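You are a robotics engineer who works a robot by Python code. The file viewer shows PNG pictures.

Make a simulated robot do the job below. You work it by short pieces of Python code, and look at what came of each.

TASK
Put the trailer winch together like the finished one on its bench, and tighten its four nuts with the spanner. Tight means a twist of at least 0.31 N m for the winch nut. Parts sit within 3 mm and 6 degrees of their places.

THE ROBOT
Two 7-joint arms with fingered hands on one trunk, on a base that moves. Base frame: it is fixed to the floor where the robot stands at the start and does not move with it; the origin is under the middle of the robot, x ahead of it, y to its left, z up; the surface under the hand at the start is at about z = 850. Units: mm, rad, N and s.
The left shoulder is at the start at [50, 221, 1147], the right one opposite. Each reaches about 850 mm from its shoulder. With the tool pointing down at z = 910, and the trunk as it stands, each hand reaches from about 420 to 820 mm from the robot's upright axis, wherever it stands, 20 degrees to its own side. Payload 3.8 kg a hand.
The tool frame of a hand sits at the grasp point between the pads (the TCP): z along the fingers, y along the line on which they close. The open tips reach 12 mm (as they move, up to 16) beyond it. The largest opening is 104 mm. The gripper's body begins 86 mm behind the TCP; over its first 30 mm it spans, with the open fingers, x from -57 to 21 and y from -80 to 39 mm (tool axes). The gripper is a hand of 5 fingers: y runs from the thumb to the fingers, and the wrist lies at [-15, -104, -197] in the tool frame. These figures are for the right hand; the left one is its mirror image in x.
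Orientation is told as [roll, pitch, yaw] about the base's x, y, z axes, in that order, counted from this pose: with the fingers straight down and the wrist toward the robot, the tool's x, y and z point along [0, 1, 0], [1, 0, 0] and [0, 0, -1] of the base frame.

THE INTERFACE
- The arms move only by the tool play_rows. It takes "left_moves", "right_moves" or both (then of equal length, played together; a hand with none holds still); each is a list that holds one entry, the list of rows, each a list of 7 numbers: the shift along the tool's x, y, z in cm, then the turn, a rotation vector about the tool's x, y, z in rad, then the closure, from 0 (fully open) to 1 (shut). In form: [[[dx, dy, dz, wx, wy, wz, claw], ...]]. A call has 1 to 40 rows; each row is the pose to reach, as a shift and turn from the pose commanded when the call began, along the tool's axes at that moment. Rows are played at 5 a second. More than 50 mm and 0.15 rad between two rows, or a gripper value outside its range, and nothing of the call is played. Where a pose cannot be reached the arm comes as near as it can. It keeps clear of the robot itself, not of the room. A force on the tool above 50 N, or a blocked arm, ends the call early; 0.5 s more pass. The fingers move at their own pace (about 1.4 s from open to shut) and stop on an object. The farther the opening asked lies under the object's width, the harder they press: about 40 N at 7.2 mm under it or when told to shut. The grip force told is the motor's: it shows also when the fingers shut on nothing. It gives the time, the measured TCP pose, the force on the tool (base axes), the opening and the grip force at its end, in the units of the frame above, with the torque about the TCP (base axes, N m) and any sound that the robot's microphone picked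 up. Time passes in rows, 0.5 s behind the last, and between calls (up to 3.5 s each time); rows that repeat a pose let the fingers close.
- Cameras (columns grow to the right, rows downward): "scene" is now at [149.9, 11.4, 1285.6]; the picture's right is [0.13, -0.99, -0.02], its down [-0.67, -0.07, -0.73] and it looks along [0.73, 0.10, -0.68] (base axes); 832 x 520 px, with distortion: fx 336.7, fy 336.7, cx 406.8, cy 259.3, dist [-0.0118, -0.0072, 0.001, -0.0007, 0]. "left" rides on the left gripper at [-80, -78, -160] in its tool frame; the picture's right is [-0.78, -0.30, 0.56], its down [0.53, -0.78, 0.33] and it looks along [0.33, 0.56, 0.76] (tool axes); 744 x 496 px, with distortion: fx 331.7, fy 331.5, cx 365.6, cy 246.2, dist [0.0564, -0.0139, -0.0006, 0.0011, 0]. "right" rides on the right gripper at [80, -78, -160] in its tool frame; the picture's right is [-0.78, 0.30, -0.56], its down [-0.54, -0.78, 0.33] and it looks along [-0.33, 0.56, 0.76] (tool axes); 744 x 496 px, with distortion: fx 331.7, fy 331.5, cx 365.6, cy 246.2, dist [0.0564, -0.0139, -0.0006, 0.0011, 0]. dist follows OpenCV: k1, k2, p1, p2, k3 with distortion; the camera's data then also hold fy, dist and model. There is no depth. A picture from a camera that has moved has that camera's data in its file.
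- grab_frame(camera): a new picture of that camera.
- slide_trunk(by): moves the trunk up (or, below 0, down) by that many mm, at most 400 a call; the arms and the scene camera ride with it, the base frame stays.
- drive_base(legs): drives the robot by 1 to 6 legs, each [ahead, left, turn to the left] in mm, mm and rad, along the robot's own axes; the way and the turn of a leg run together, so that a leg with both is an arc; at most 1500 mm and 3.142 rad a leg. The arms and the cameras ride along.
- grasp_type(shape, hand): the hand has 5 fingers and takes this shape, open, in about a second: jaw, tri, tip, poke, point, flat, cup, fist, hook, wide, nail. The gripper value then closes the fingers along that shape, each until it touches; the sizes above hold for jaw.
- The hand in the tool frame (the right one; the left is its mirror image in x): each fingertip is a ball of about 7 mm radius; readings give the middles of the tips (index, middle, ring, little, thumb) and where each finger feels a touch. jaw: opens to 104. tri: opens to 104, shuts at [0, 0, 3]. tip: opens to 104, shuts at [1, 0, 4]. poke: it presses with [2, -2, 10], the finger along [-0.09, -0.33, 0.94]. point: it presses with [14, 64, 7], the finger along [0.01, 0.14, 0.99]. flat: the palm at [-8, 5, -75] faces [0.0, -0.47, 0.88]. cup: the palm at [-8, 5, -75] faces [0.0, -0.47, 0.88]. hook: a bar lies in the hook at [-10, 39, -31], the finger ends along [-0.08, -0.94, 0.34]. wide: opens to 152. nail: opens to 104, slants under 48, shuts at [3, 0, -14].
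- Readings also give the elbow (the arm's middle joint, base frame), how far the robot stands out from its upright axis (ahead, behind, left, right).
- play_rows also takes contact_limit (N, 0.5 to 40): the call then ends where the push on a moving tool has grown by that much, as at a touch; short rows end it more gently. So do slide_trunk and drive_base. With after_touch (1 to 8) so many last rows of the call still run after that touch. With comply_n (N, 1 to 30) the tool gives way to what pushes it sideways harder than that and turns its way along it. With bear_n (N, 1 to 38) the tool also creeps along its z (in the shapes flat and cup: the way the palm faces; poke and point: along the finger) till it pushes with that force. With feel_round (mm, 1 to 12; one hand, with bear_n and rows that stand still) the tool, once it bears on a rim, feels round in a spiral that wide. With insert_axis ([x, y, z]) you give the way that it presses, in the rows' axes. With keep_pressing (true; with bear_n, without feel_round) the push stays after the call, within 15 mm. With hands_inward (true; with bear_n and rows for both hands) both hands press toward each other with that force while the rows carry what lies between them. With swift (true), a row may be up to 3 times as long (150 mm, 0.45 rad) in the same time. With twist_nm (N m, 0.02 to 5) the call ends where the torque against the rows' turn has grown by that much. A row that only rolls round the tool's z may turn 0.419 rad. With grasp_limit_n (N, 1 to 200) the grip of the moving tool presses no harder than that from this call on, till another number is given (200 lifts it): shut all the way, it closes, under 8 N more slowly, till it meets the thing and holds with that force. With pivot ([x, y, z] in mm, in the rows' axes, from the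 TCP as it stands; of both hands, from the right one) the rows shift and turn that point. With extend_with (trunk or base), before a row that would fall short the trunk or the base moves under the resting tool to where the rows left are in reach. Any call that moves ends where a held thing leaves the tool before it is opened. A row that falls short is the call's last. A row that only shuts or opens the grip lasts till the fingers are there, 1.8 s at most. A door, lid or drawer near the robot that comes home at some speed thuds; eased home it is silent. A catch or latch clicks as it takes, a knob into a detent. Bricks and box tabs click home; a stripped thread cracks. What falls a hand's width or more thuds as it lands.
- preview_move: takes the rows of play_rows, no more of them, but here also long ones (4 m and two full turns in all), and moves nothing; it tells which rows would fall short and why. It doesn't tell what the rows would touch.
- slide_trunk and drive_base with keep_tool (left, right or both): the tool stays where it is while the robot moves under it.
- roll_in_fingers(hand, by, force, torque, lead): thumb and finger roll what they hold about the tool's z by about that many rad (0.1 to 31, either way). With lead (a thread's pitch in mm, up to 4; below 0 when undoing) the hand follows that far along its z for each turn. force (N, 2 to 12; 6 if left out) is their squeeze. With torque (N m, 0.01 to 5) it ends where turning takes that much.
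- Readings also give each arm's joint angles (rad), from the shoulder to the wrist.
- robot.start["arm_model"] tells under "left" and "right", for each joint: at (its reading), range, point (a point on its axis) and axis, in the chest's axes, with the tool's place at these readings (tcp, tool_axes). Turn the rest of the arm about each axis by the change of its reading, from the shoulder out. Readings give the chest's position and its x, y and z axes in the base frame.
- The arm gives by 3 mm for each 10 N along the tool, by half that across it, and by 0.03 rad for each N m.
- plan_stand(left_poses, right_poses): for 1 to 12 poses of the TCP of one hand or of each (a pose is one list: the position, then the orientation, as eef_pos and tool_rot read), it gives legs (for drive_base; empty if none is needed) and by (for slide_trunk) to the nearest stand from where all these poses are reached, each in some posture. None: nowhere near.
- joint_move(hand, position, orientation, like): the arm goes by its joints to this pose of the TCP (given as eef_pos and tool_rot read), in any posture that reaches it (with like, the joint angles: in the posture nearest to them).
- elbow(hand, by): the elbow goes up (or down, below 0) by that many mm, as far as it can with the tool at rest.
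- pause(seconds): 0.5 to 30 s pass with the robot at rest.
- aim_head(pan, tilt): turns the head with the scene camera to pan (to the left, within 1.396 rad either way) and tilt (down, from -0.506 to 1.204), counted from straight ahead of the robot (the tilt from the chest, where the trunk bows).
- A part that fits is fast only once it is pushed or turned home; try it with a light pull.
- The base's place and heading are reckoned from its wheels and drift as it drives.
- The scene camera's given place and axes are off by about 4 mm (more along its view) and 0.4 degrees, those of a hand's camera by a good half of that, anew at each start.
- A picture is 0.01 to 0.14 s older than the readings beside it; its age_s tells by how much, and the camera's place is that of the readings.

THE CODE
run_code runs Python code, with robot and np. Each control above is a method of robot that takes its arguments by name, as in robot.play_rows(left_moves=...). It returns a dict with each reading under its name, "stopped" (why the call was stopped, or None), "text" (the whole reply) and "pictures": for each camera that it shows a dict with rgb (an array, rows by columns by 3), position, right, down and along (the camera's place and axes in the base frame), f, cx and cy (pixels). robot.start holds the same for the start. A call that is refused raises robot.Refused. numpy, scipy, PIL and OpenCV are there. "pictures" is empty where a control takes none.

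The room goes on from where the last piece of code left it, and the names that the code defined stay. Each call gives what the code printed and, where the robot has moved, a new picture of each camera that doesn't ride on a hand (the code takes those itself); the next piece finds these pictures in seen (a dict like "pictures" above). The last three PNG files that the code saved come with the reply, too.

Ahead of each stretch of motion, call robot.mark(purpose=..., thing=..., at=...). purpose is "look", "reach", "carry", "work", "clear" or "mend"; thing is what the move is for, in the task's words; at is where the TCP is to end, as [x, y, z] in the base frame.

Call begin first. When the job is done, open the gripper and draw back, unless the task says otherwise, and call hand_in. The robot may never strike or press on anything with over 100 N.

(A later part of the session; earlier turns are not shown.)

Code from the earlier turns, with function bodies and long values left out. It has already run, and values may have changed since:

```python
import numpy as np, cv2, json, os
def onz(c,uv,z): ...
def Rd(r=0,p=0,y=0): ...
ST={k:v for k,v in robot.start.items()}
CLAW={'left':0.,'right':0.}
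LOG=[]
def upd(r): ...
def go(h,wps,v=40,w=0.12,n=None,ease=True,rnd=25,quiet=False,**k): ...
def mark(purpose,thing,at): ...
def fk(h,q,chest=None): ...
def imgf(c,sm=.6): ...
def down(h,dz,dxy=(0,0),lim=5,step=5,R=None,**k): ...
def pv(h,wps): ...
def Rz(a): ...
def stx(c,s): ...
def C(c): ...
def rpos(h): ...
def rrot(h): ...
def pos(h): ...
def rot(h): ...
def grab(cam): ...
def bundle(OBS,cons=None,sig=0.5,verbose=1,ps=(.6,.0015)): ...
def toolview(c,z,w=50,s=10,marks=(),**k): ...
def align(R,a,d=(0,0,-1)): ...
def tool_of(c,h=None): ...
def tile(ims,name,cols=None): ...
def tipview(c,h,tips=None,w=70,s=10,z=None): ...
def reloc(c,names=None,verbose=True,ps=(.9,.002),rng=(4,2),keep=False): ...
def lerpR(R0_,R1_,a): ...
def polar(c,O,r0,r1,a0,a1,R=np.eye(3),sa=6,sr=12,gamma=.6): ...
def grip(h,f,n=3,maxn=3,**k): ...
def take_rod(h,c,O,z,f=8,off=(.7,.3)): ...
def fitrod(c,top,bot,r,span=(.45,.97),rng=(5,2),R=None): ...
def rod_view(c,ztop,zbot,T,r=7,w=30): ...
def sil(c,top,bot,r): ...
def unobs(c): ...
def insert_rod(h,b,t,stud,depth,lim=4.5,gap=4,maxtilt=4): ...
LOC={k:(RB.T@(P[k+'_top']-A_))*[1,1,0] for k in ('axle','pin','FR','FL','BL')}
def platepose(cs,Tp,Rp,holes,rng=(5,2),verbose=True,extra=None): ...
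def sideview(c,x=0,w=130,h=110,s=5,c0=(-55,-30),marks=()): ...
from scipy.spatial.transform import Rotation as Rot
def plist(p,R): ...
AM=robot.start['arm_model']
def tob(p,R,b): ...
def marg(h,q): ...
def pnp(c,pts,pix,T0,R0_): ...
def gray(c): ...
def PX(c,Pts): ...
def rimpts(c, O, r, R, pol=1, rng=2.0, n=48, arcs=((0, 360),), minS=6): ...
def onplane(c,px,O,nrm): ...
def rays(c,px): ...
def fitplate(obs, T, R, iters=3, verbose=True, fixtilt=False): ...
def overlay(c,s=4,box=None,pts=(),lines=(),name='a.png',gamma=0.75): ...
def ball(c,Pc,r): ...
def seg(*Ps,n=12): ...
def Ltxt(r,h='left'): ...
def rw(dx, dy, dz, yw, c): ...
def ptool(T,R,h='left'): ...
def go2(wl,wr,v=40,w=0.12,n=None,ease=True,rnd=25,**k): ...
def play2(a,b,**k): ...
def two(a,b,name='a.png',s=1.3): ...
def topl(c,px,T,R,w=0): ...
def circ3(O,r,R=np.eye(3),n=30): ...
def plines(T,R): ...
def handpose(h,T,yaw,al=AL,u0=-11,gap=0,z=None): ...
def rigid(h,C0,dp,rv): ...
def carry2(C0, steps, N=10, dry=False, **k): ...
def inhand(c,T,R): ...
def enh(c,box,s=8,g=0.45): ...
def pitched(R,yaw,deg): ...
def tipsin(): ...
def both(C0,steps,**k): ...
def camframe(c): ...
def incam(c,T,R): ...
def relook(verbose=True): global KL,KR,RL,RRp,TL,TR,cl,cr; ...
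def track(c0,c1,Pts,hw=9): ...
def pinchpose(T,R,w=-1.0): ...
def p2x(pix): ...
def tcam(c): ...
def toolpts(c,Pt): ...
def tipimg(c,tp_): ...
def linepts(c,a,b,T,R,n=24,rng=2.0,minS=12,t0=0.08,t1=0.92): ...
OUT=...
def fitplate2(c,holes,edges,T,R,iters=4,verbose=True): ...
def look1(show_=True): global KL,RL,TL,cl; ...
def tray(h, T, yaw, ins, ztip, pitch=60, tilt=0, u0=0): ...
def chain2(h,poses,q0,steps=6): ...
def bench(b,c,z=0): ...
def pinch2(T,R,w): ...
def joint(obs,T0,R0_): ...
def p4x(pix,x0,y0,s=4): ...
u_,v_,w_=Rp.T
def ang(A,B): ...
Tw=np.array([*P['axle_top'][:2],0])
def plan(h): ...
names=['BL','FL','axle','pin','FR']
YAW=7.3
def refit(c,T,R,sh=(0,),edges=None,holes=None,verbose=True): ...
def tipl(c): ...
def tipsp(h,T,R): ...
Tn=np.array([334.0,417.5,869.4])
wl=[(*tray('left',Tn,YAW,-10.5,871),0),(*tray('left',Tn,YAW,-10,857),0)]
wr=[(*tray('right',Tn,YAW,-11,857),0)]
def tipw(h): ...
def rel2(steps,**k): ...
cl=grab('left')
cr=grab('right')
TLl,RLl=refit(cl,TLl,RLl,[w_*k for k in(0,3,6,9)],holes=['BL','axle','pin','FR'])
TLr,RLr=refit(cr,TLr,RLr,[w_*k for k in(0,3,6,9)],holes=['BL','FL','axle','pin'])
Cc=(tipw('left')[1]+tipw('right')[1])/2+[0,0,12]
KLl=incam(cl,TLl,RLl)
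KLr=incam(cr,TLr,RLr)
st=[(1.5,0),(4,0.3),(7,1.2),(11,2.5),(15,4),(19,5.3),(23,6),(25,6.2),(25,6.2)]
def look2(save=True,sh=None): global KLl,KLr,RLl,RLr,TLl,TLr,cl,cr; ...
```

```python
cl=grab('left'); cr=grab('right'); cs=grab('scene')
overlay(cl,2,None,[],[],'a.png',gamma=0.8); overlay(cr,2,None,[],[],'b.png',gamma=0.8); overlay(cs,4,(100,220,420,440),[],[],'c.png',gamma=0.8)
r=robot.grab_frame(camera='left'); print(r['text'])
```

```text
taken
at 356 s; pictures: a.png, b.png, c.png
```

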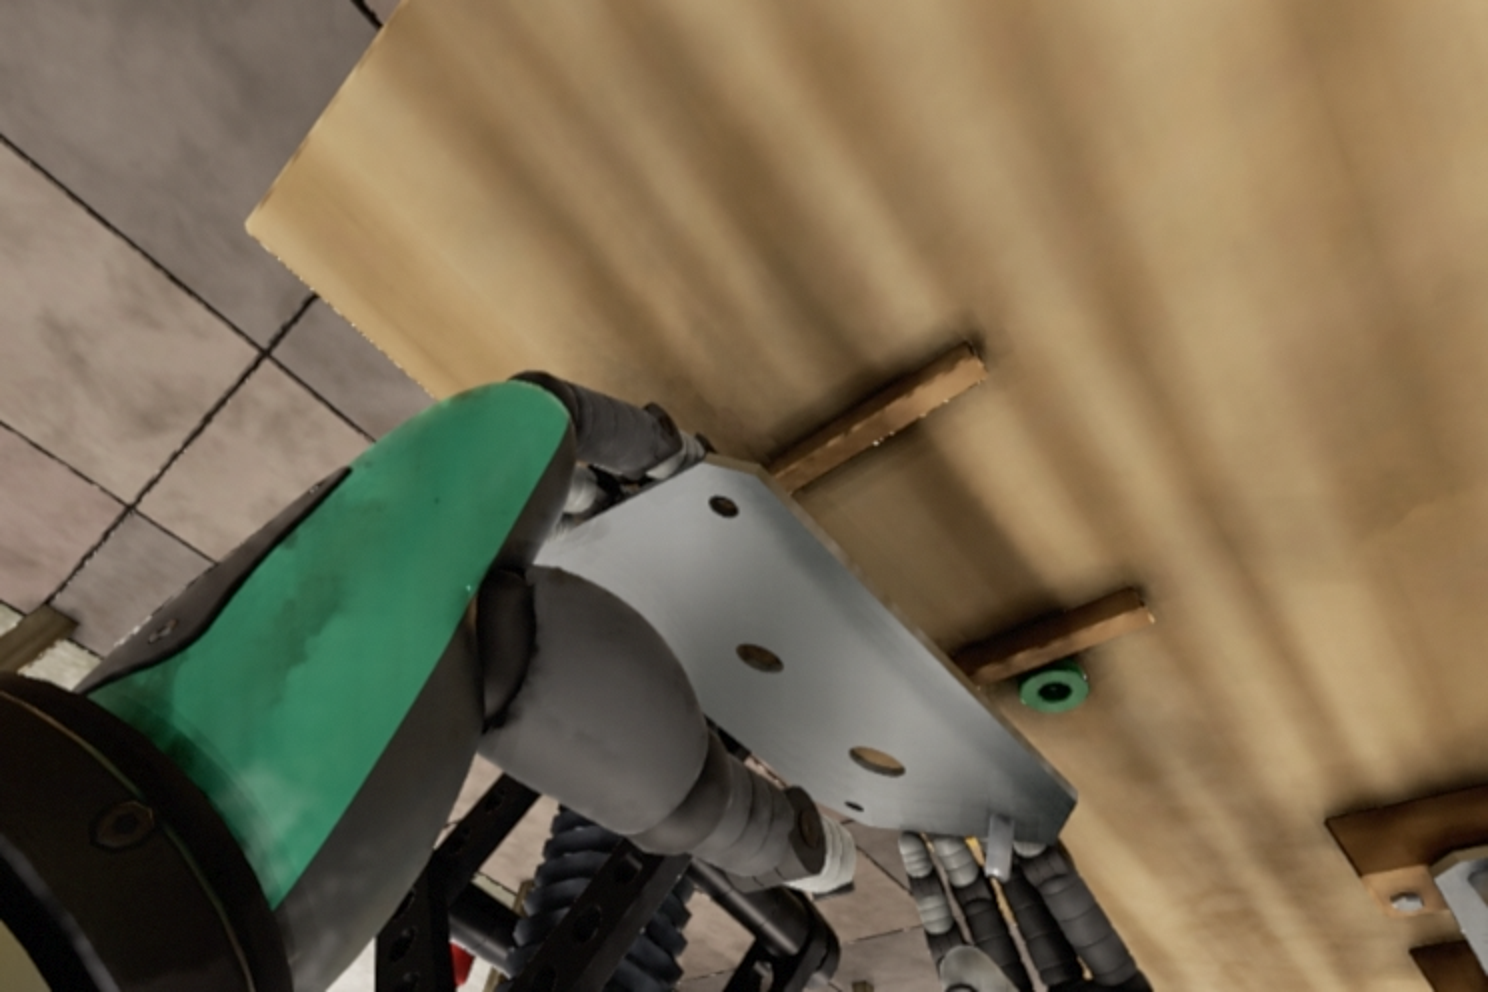

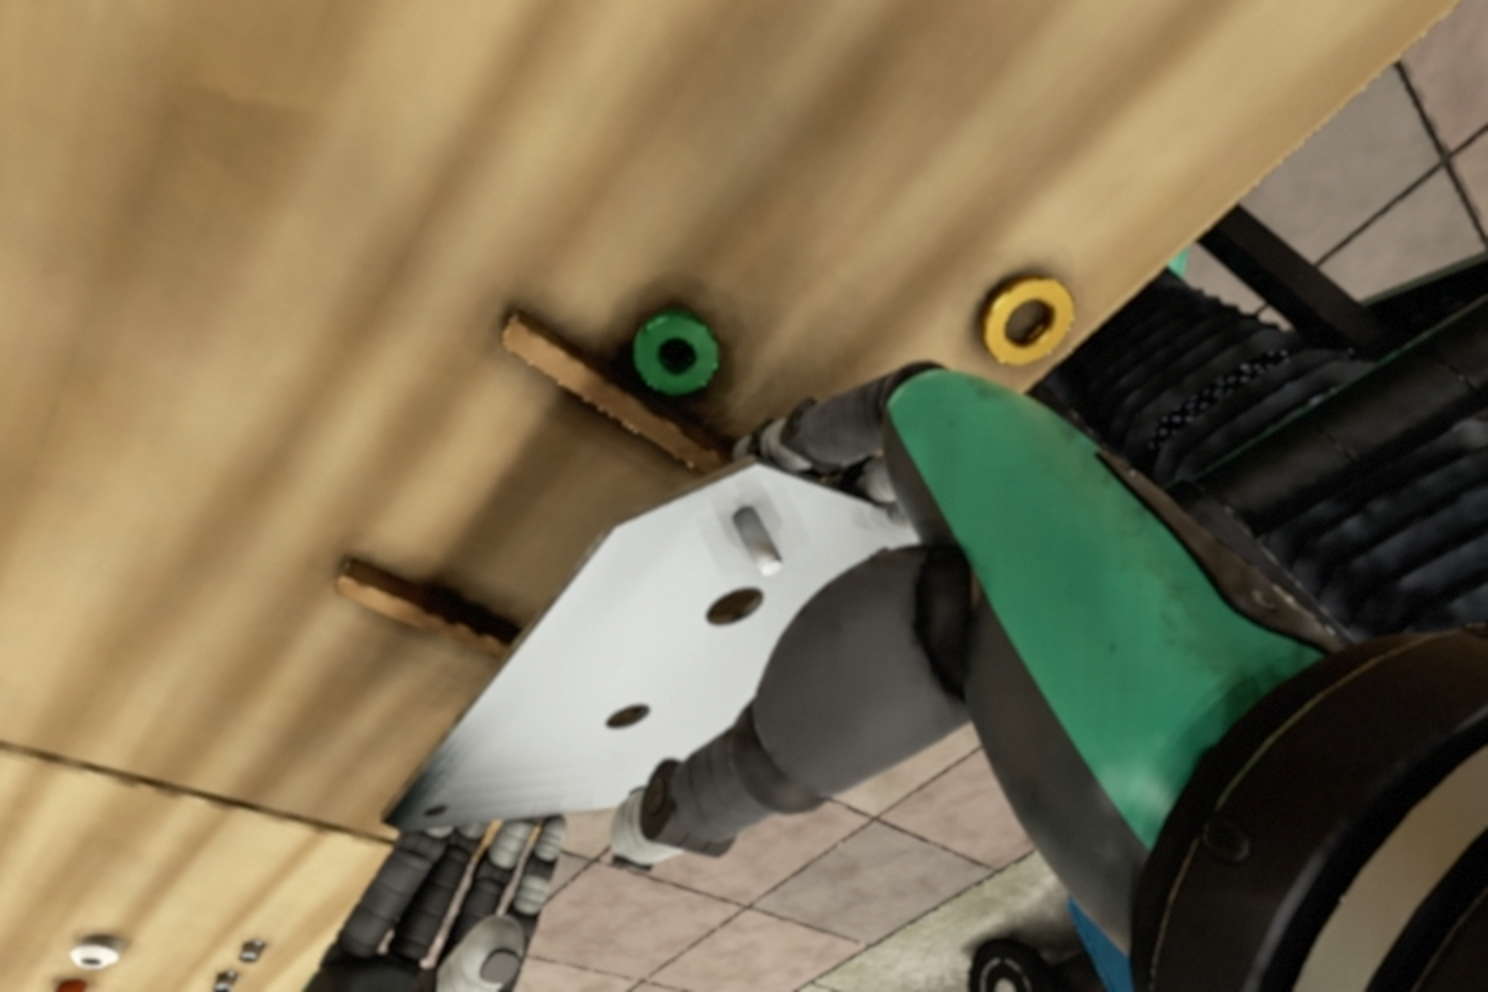

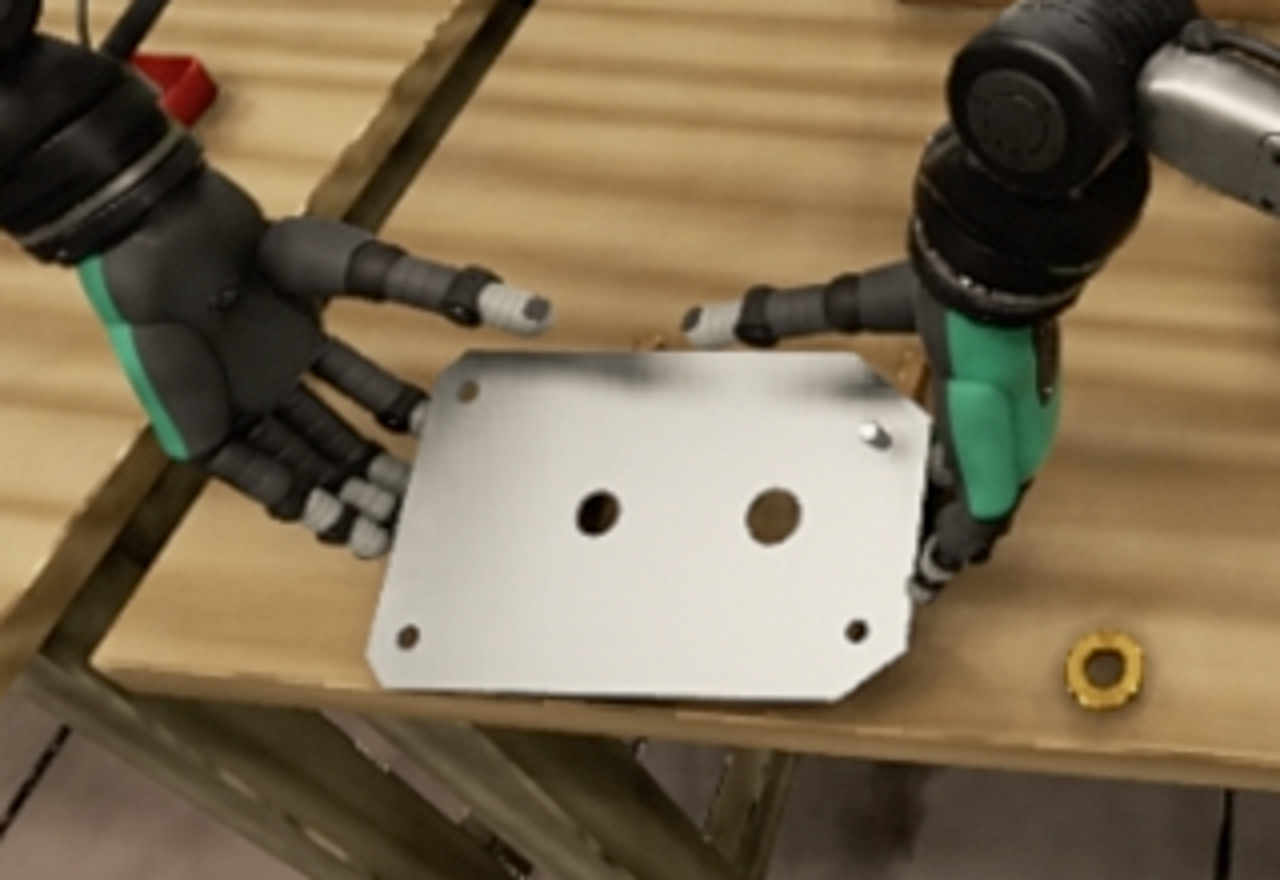

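```python
R0=Rot.from_euler('xyz',[0,-30,7],degrees=True).as_matrix(); T0=np.array([330,417,905.])
Ts,Rs,f=pnp(cs,[LOC[k] for k in names],p4x([(467,390),(407,637),(598,512),(774,516),(856,631)],100,220),T0,R0); print(Ts,Rot.from_matrix(Rs).as_euler('xyz',degrees=True),f.round(2))
TLl,RLl,f=pnp(cl,[LOC[k] for k in ('BL','axle','pin','FR')]+[OUT[1]],p2x([(724,507),(760,658),(877,761),(854,806),(1074,800)]),T0,R0); print(TLl,Rot.from_matrix(RLl).as_euler('xyz',degrees=True),f.round(2))
TLr,RLr,f=pnp(cr,[LOC[k] for k in ('BL','axle','pin')]+[OUT[1],OUT[2]],p2x([(435,810),(628,716),(734,606),(617,526),(757,462)]),T0,R0); print(TLr,Rot.from_matrix(RLr).as_euler('xyz',degrees=True),f.round(2))
Tm=(TLl+TLr)/2; Rm=lerpR(RLl,RLr,.5)
print([(Tm+Rm@(p-[0,0,4])).round(1).tolist() for p in OUT])
print(tipsp('left',TLl,RLl),tipsp('right',TLr,RLr))
```

```text
[315.96 419.43 904.99] [ -0.95 -20.69   9.8 ] [ 0.12  0.06  0.01 -0.16 -0.22  0.1  -0.23 -0.    0.31  0.01]
[320.73 414.1  903.59] [ -1.99 -20.61  11.1 ] [ 0.06  0.07  0.08 -0.06 -0.63 -0.1   0.28  0.08  0.19 -0.01]
[320.82 416.53 900.36] [ -0.7  -20.47  10.07] [ 0.23  0.22 -0.17 -0.13 -0.08 -0.13 -0.31 -0.41  0.33  0.45]
[[370.8, 496.3, 919.9], [399.9, 333.4, 923.6], [381.4, 295.1, 915.0], [300.5, 280.0, 884.2], [279.6, 300.7, 877.3], [248.8, 473.5, 873.4], [257.0, 485.0, 877.0], [359.2, 504.1, 915.9], [370.8, 496.3, 919.9]]
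[[29.2, 57.4, -21.9], [9.1, 68.6, -24.3], [-3.7, 70.3, -15.3], [-11.9, 88.0, 2.3]] [[19.7, -108.5, -18.7], [0.0, -115.0, -21.6], [-13.5, -120.4, -13.4], [-23.2, -133.4, 4.3]]
at 356 s; pictures: none, as the robot has not moved
```

```python
Cc=Tm+Rm@np.array([0,-24,-4.])
st=[1.5,3.5,5.5,7.5,9,9,9,9]
r=both(Cc,[(np.zeros(3),v_*np.radians(a)) for a in st],grasp_limit_n=1)
cl=grab('left'); cr=grab('right'); cs=grab('scene')
overlay(cl,2,None,[],[],'a.png',gamma=0.8); overlay(cr,2,None,[],[],'b.png',gamma=0.8); overlay(cs,4,(100,220,420,440),[],[],'c.png',gamma=0.8)
```

```text
time: 360.0
left_eef_pos: [349.9, 460.0, 931.0]
left_tool_rot: [0.503, 1.0, 2.131]
left_wrist_force: [0.0, -0.5, 0.2]
left_mean force: [0.17, -0.32, -0.23]
left_wrist_torque: [0.0, 0.0, 0.01]
left_gripper_width: 96.9
left_gripper_force: 0.0
left_fingertips: [[-5.6, 58.2, 3.1], [11.0, 59.4, 3.7], [27.0, 60.1, -0.8], [42.8, 56.7, -18.8], [0.4, -60.3, 1.2]]
right_eef_pos: [365.1, 332.3, 931.2]
right_tool_rot: [-0.493, 0.995, -1.866]
right_wrist_force: [-0.2, -0.7, 0.3]
right_mean force: [-0.14, 0.2, -0.47]
right_wrist_torque: [-0.01, -0.03, -0.01]
right_gripper_width: 96.9
right_gripper_force: 0.1
right_fingertips: [[6.3, 56.7, 3.2], [-11.1, 59.0, 4.9], [-26.5, 58.5, 0.8], [-42.6, 57.2, -18.7], [-0.2, -60.1, 1.2]]
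at 360 s; pictures: scene, a.png, b.png, c.png
```

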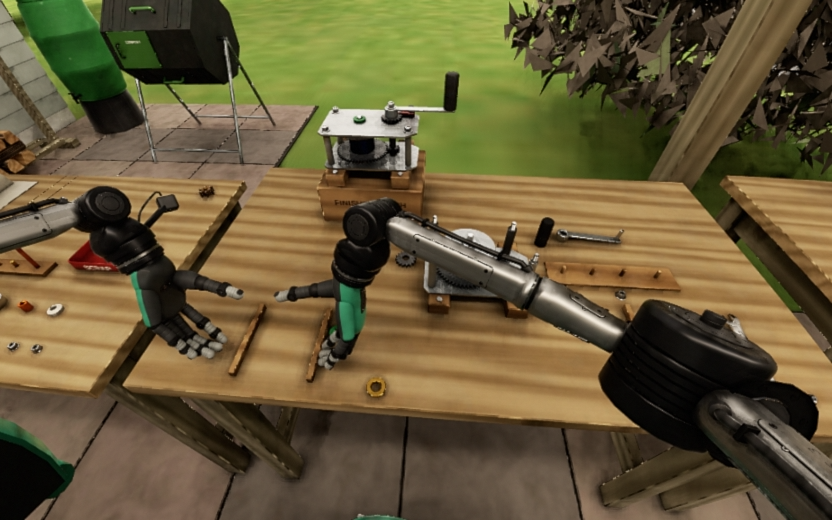

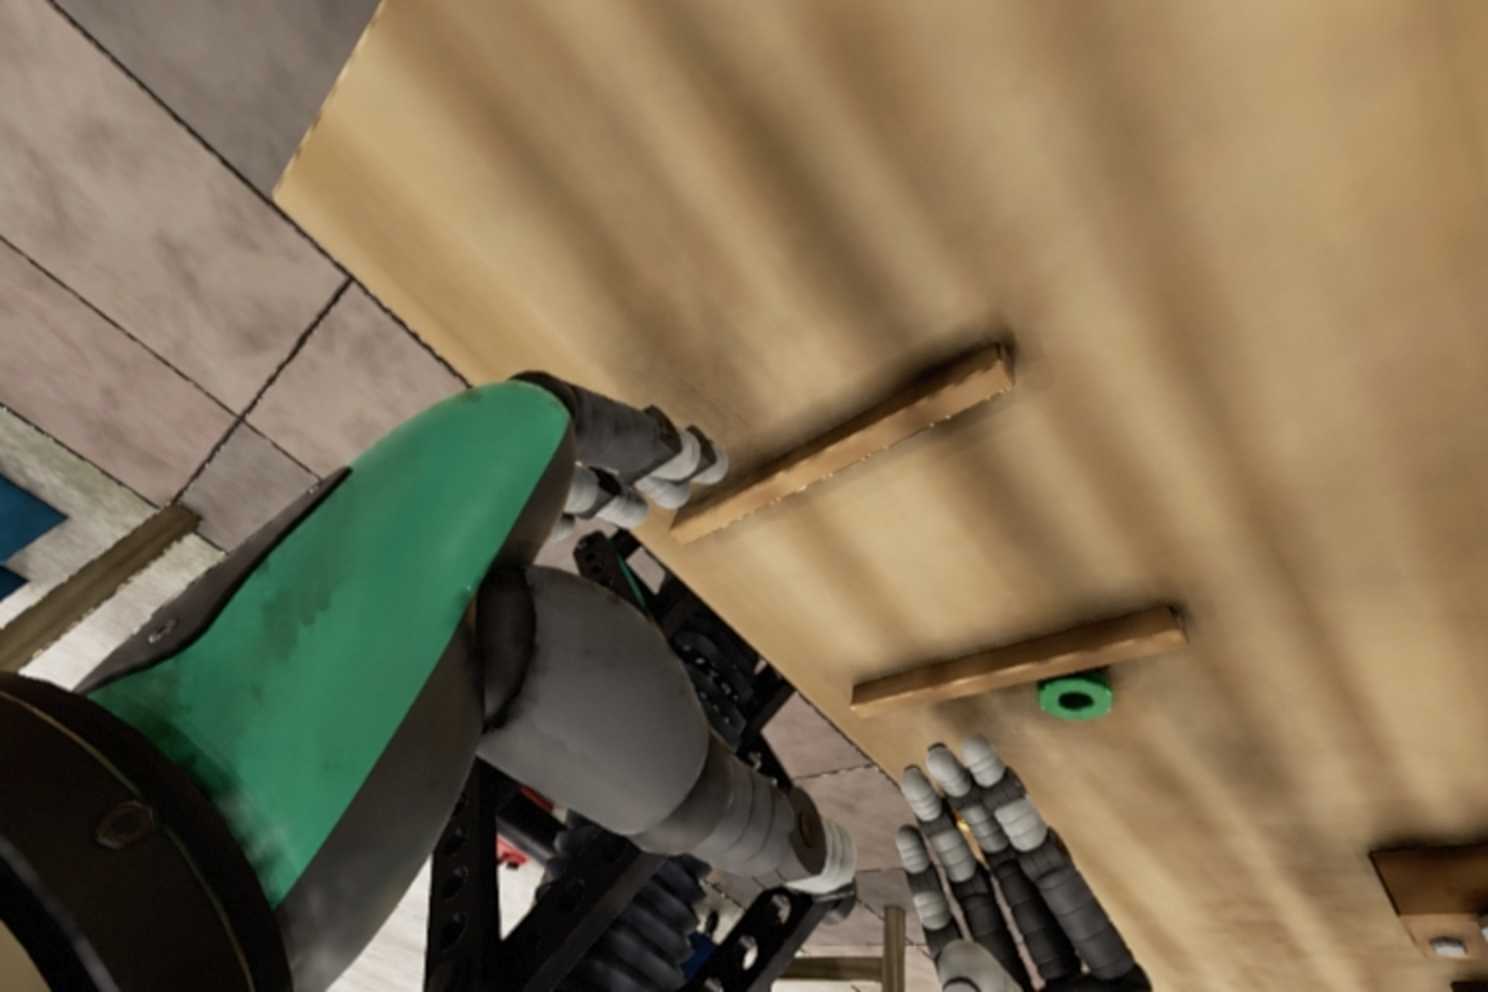

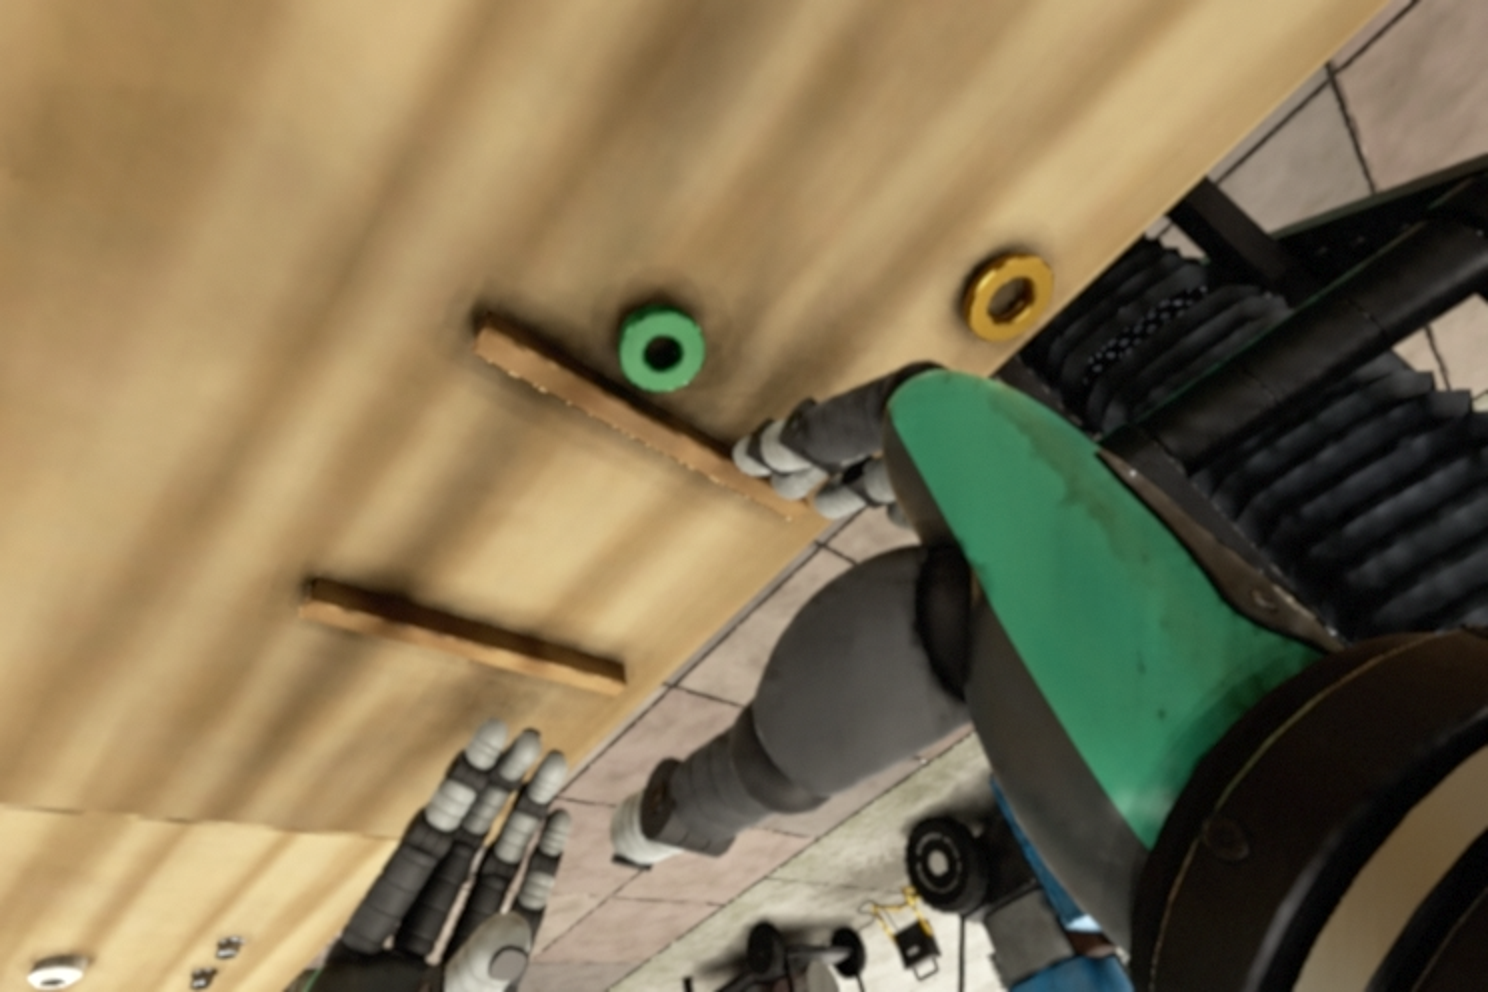

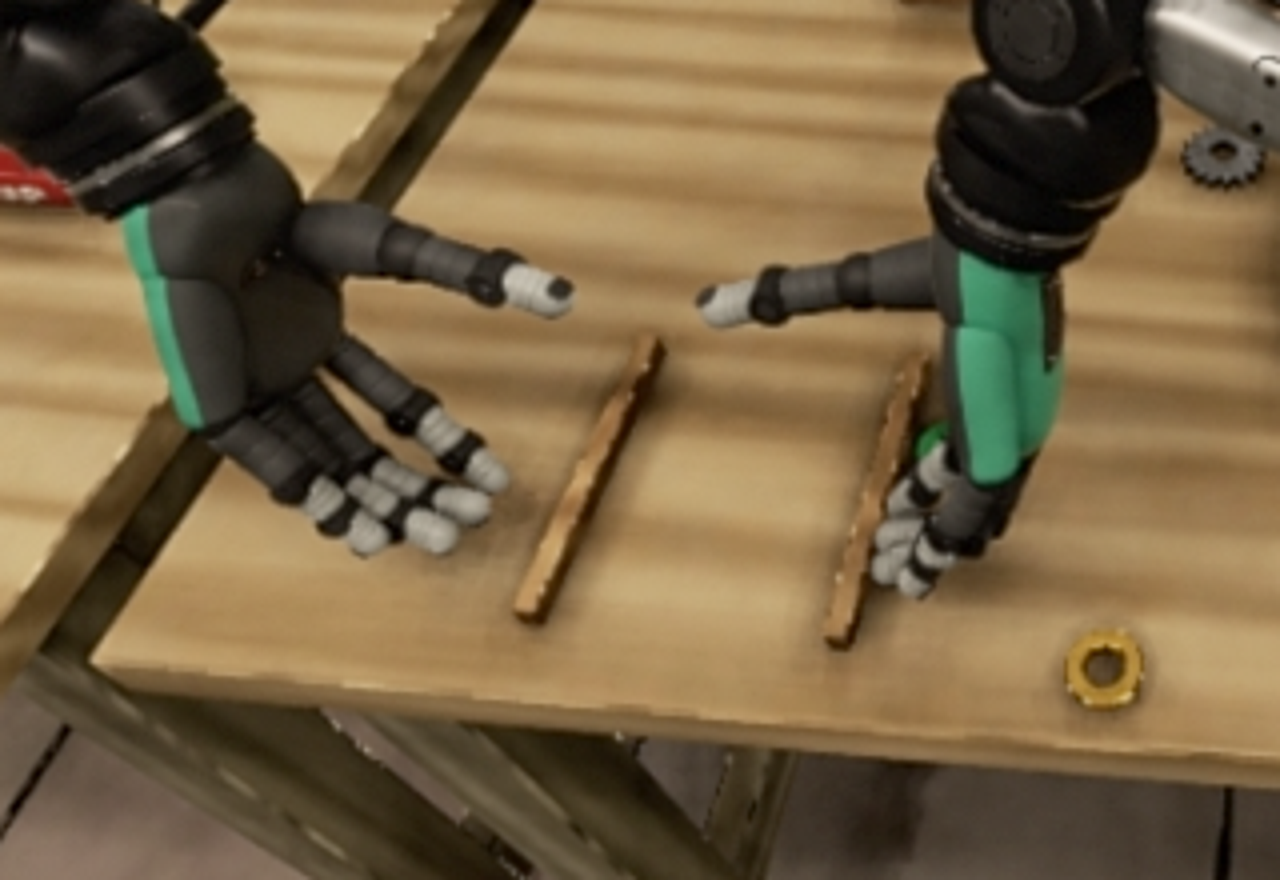

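```python
print(LOG[-1]['text'])
mark('look','top plate',pos('left'))
r=upd(robot.aim_head(pan=0.6,tilt=1.2)); print([l for l in r['text'].split('\n') if 'sound' in l or 'heard' in l or 'head' in l])
cs=grab('scene'); overlay(cs,2,None,[],[],'a.png',gamma=0.7)
print(camframe(cs))
```

```text
time: 360.0
left_eef_pos: [349.9, 460.0, 931.0]
left_tool_rot: [0.503, 1.0, 2.131]
left_wrist_force: [0.0, -0.5, 0.2]
left_mean force: [0.17, -0.32, -0.23]
left_wrist_torque: [0.0, 0.0, 0.01]
left_gripper_width: 96.9
left_gripper_force: 0.0
left_shape: jaw
left_fingertips: [[-5.6, 58.2, 3.1], [11.0, 59.4, 3.7], [27.0, 60.1, -0.8], [42.8, 56.7, -18.8], [0.4, -60.3, 1.2]]
left_joint angles: [0.646, 1.52, -0.932, 1.703, 1.96, -1.388, 1.808]
left_elbow: [60.4, 608.7, 1225.2]
right_eef_pos: [365.1, 332.3, 931.2]
right_tool_rot: [-0.493, 0.995, -1.866]
right_wrist_force: [-0.2, -0.7, 0.3]
right_mean force: [-0.14, 0.2, -0.47]
right_wrist_torque: [-0.01, -0.03, -0.01]
right_gripper_width: 96.9
right_gripper_force: 0.1
right_shape: jaw
right_fingertips: [[6.3, 56.7, 3.2], [-11.1, 59.0, 4.9], [-26.5, 58.5, 0.8], [-42.6, 57.2, -18.7], [-0.2, -60.1, 1.2]]
right_joint angles: [1.121, -0.037, -1.344, 1.271, 1.428, -1.382, 2.7]
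right_elbow: [278.1, -82.5, 1113.3]
left joints allow a turn about the tool's z of: [1.396, -1.222]
right joints allow a turn about the tool's z of: [0.873, -4.189]
trunk travel left (down, up): [-320.0, 136.0]
robot x, y, heading: [-0.5, 102.8, 0.002]
stands out: [473.0, 319.0, 568.0, 330.0]
chest position: [-17.6, 98.1, 1247.9]
chest axes: [[0.9987, 0.0005, -0.051], [-0.0005, 1.0, -0.0001], [0.051, 0.0002, 0.9987]]
head pan, tilt: [0.199, 0.75]
['robot x, y, heading: [-0.5, 102.8, 0.002]', 'head pan, tilt: [0.602, 1.199]']
(array([  69.45,  128.62, 1347.04]), array([[ 0.57, -0.78,  0.25],
       [-0.82, -0.53,  0.21],
       [-0.03, -0.33, -0.94]]))
at 361 s; pictures: scene, a.png
```

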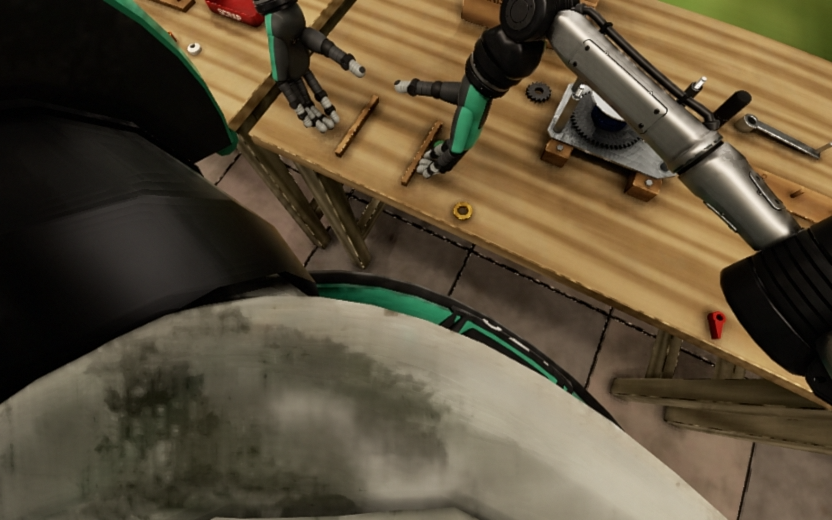

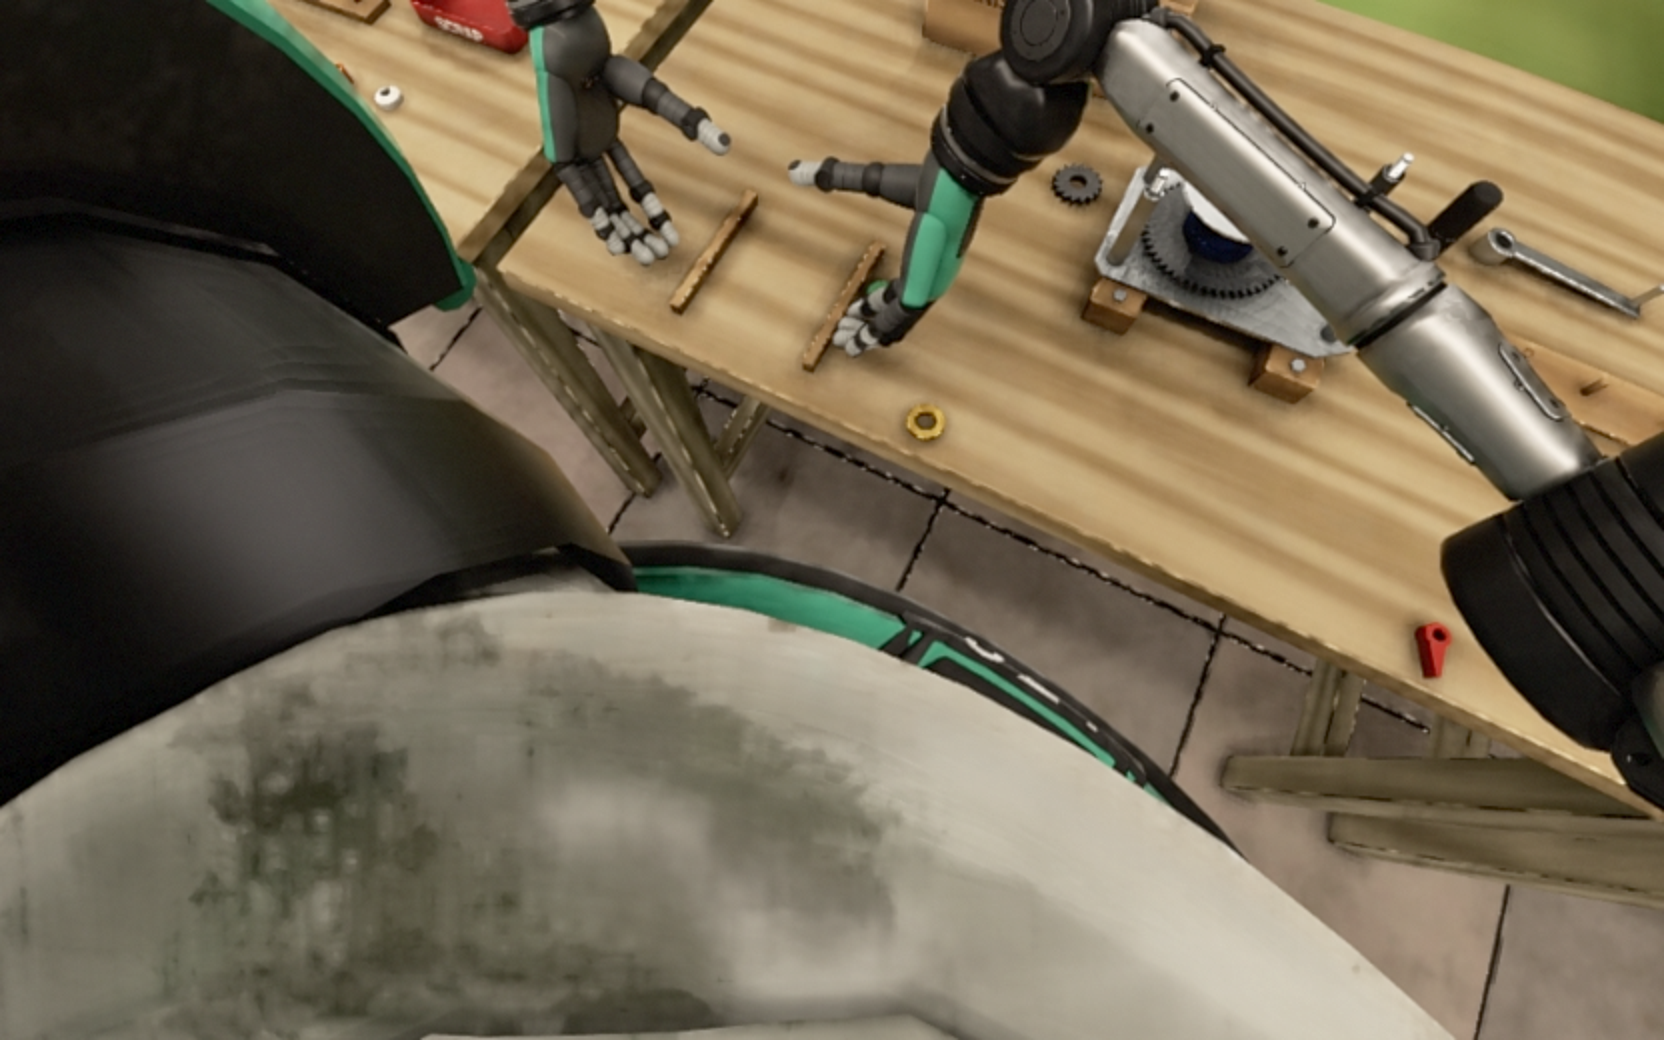

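```python
for z in(5,30,60,100,150,200,260):
    for pit in (0,30):
        try:
            r=robot.plan_stand(left_poses=[[0,600,z,0,np.radians(pit),1.57]])
            print(z,pit,r['text'][:300].replace('\n',' | '))
        except Exception as e: print(z,pit,'ERR',e)
print(AM['left'])
```

```text
5 0 legs: None | by: None
5 30 legs: None | by: None
30 0 legs: None | by: None
30 30 legs: None | by: None
60 0 legs: None | by: None
60 30 legs: None | by: None
100 0 legs: None | by: None
100 30 legs: [[-150.0, 150.0, 0.0]] | by: -300.0
150 0 legs: [[-150.0, 150.0, 0.0]] | by: -300.0
150 30 legs: [[-75.0, 150.0, 0.0], [0.0, 0.0, 0.262]] | by: -300.0
200 0 legs: [[-150.0, 150.0, 0.0]] | by: -300.0
200 30 legs: [[-75.0, 150.0, 0.0]] | by: -300.0
260 0 legs: [] | by: -300.0
260 30 legs: [[0.0, 75.0, 0.0]] | by: -300.0
{'at': [1.42576, 0.65729, -0.45274, 1.74219, 0.8875, -2.0101, 0.5147], 'range': [[-1.15192, 2.96706], [-0.40143, 2.56563], [-2.56563, 2.56563], [0.03491, 2.51327], [-2.86234, 2.86234], [-2.00713, 2.00713], [-3.00197, 3.00197]], 'point': [[39.6, 152.0, 0.2], [39.6, 221.1, 0.2], [108.3, 274.6, -9.8], [280.0, 389.2, -7.9], [331.6, 358.6, 83.1], [388.4, 259.2, 274.5], [427.4, 259.2, 235.7]], 'axis': [[0.0, -1.0, 0.0], [0.1442, 0.0, 0.9895], [-0.7834, -0.611, 0.1142], [0.4806, -0.7119, -0.5121], [-0.2548, 0.4455, -0.8583], [-0.3473, -0.8705, -0.3488], [-0.7085, -0.0001, 0.7057]], 'slides': [False, False, False, False, False, False, False], 'tcp': [519.6, 244.2, 94.0], 'tool_axes': [[-0.0002, 1.0, 0.0], [0.99, 0.0002, 0.1411], [0.1411, 0.0, -0.99]]}
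at 363 s; pictures: scene
```

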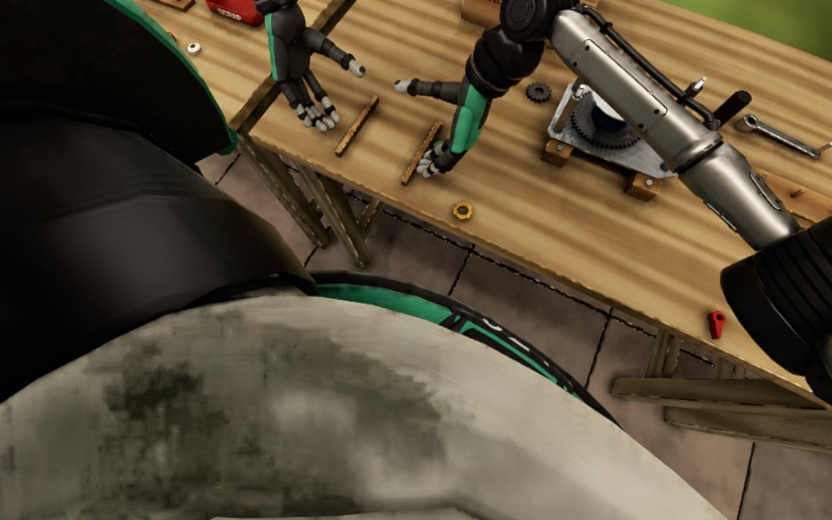

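```python
pg=np.array([190,520,1000.]); Rg=Rd(0,45,75)
print(pv('left',[(pos('left')+[0,15,50],rot('left')),(pg,Rg)]))
out=chain2('left',[(pos('left'),rot('left')),(pg,Rg)],np.array(ST['left_joint angles'])); print(out[-1], fk('left',out[-1][1])[2])
print('cam',pg+Rg@[-80,-78,-160],Rg@[.33,.56,.76],'right',Rg@[-.78,-.3,.56],'down',Rg@[.53,-.78,.33])
```

```text
every row is in reach
(np.float64(0.00244368840245977), array([ 0.91,  2.28, -1.28,  2.26,  1.9 , -1.12,  1.25])) [array([  21.98,  250.12, 1246.06]), array([  21.95,  319.22, 1246.05]), array([ -21.22,  385.91, 1283.1 ]), array([-100.04,  559.68, 1361.9 ]), array([  -4.65,  588.35, 1317.64]), array([ 192.46,  587.29, 1213.28]), array([ 190.51,  579.91, 1158.8 ])]
cam [ 282.28  555.3  1168.29] [-0.36 -0.05 -0.93] right [ 0.6  -0.79 -0.18] down [-0.72 -0.62  0.32]
at 365 s; pictures: scene
```

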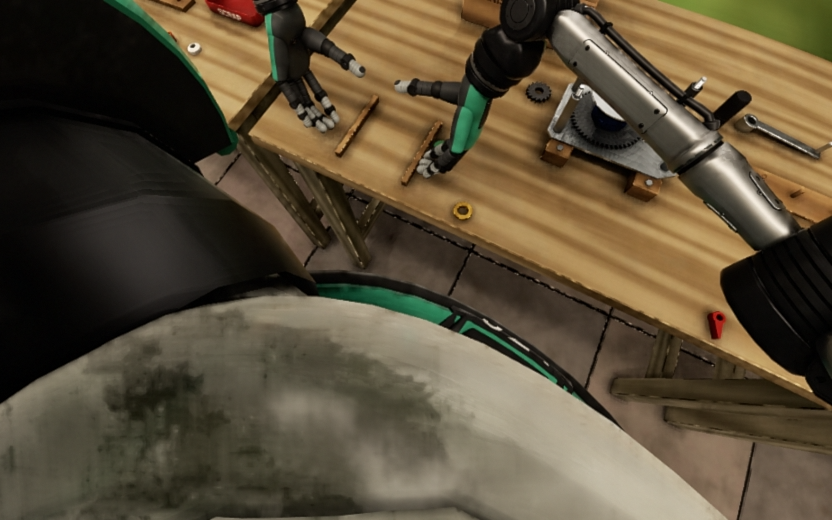

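```python
pg=np.array([160,545,990.]); Rg=Rd(0,40,70)
mark('look','top plate',pg)
print(pv('left',[(pos('left')+[-10,15,40],rot('left')),(pg,Rg)]))
r=go('left',[(pos('left')+[-10,15,40],rot('left'),0),(pg,Rg,0)],v=35)
cl=grab('left'); overlay(cl,2,None,[],[],'a.png',gamma=0.7)
```

```text
every row is in reach
left t 367.6 pos [159.9, 545.6, 991.2] rot [ 0.3 39.6 69.9] F [0.2, -0.3, 0.2] T [-0.03, 0.01, 0.03] w 96.8 g 0.1 stopped None
   | left joints allow a turn about the tool's z of: [3.142, -2.618]
at 368 s; pictures: scene, a.png
```

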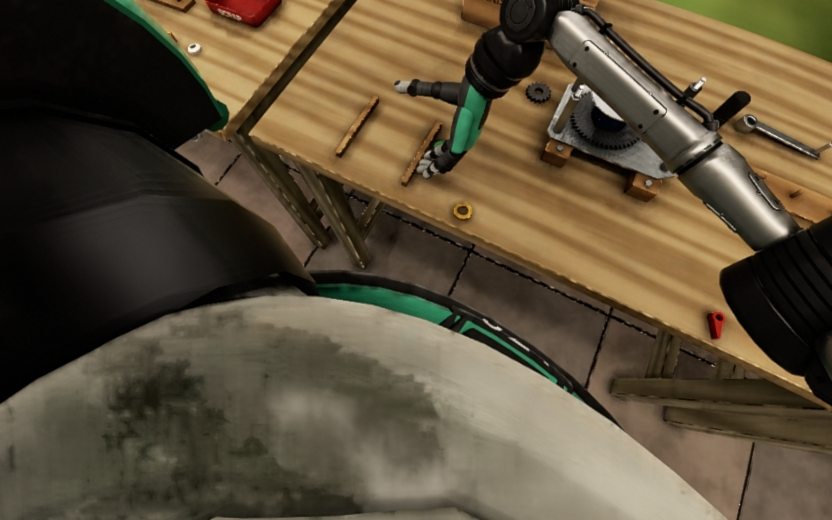

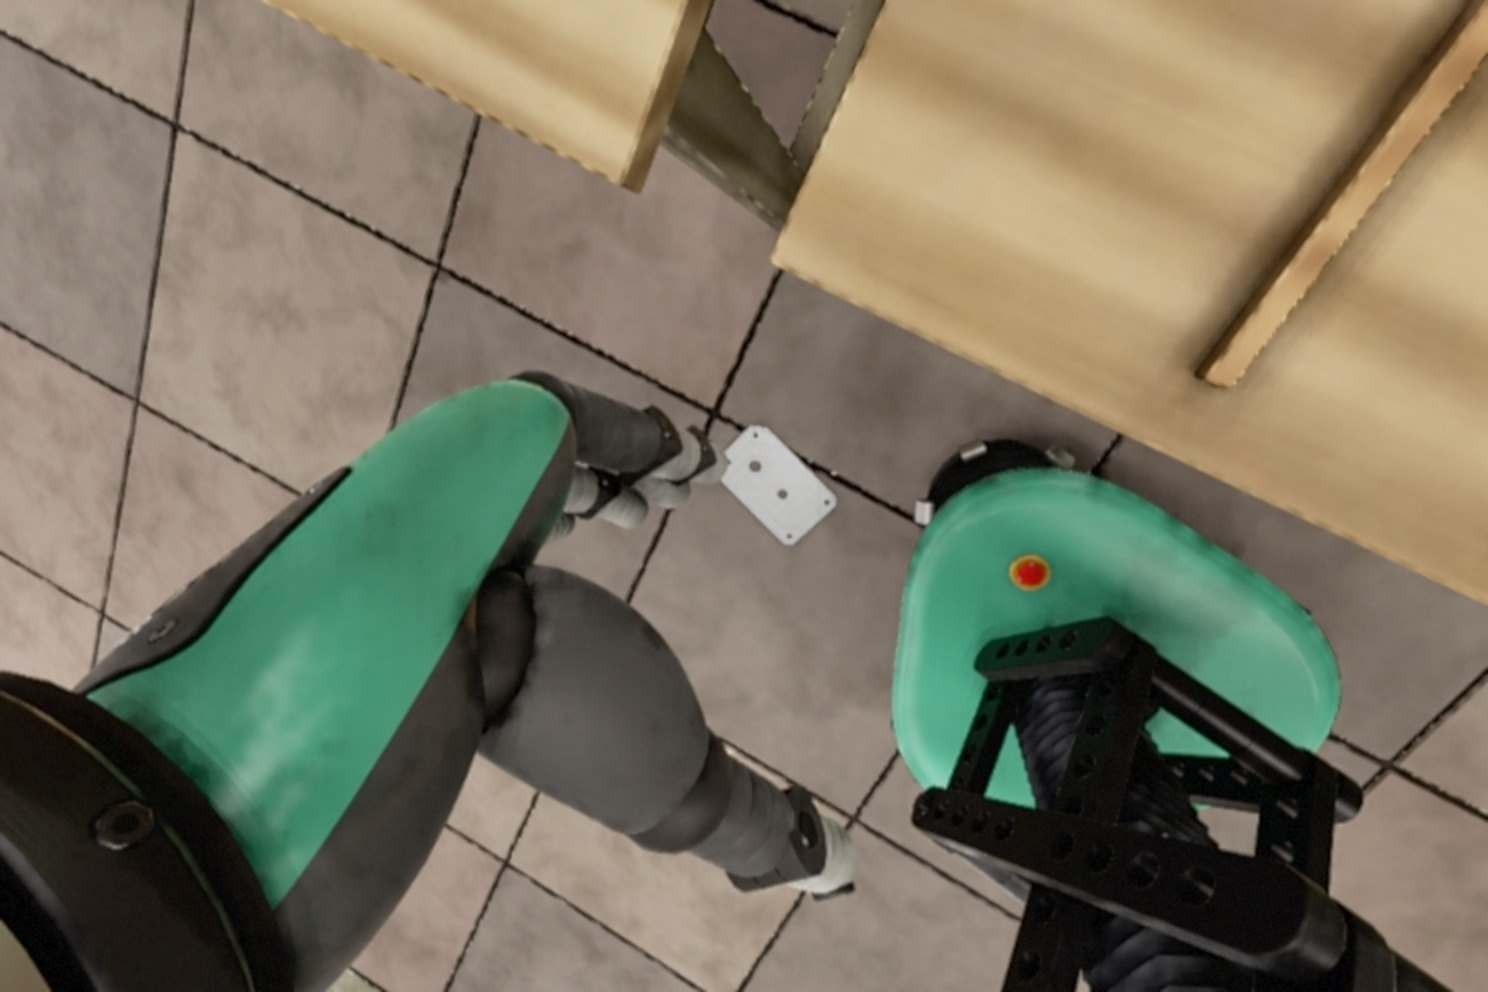

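```python
overlay(cl,12,(345,200,430,285),[],[],'a.png',gamma=0.9)
px=p2x([(783,494),(755,466),(756,435),(827,502),(789,536)])
Q=np.array([onz(cl,q,4) for q in px]); print(Q.round(1), np.linalg.norm(Q[0]-Q[1]), np.linalg.norm(Q[3]-Q[4]))
print(robot.start['text'])
ch=[(l['chest position'],np.round(np.degrees(np.arcsin(-l['chest axes'][0][2])),1),l['trunk travel left (down, up)'],l['robot x, y, heading']) for l in LOG if 'chest position' in l]
seen_=set()
for c in ch:
    k=round(c[0][2]/15)
    if k not in seen_: seen_.add(k); print(c)
```

```text
[[-110.5  554.     4. ]
 [ -97.5  625.1    4. ]
 [ -48.8  655.     4. ]
 [ -75.3  481.3    4. ]
 [-170.4  500.2    4. ]] 72.2719299943317 96.9063321445273
time: 0.0
left_eef_pos: [539.6, 244.7, 1171.1]
left_tool_rot: [-0.001, 0.002, -0.001]
left_wrist_force: [0.2, 0.1, -0.2]
left_wrist_torque: [-0.01, -0.04, 0.02]
left_gripper_width: 103.7
left_gripper_force: 0.1
left_shape: jaw
left_fingertips: [[-5.9, 57.9, 2.5], [10.8, 58.4, 3.8], [27.9, 59.5, 0.0], [42.5, 57.2, -19.3], [0.9, -58.7, 1.7]]
left_joint angles: [1.426, 0.658, -0.452, 1.742, 0.887, -2.011, 0.515]
left_elbow: [287.3, 389.4, 1104.3]
right_eef_pos: [549.7, -149.5, 1241.9]
right_tool_rot: [-0.001, 0.001, 0.0]
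right_wrist_force: [-0.6, -0.1, 0.6]
right_wrist_torque: [0.0, 0.03, -0.01]
right_gripper_width: 103.5
right_gripper_force: 0.0
right_shape: jaw
right_fingertips: [[6.7, 58.3, 2.4], [-10.9, 58.8, 4.0], [-28.8, 59.1, 0.5], [-43.3, 56.6, -18.9], [0.4, -59.1, 2.2]]
right_joint angles: [1.916, 0.569, -0.949, 1.497, -1.986, 1.888, -2.396]
right_elbow: [301.1, -360.0, 1218.3]
trunk travel left (down, up): [-225.0, 231.0]
robot x, y, heading: [-1.9, -1.5, 0.0]
stands out: [626.0, 316.0, 468.0, 438.0]
chest position: [10.8, 0.2, 1152.0]
chest axes: [[0.99, 0.0, -0.1411], [0.0, 1.0, 0.0], [0.1411, 0.0, 0.99]]
head pan, tilt: [0.127, 0.606]
([10.6, 0.3, 1152.4], np.float64(8.1), [-225.0, 231.0], [-1.9, -1.5, 0.0])
([-15.0, 0.5, 1250.9], np.float64(2.8), [-323.0, 134.0], [0.5, 0.1, 0.002])
([-15.3, -0.2, 1253.8], np.float64(2.8), [-323.0, 134.0], [0.5, 0.0, 0.002])
at 368 s; pictures: a.png
```

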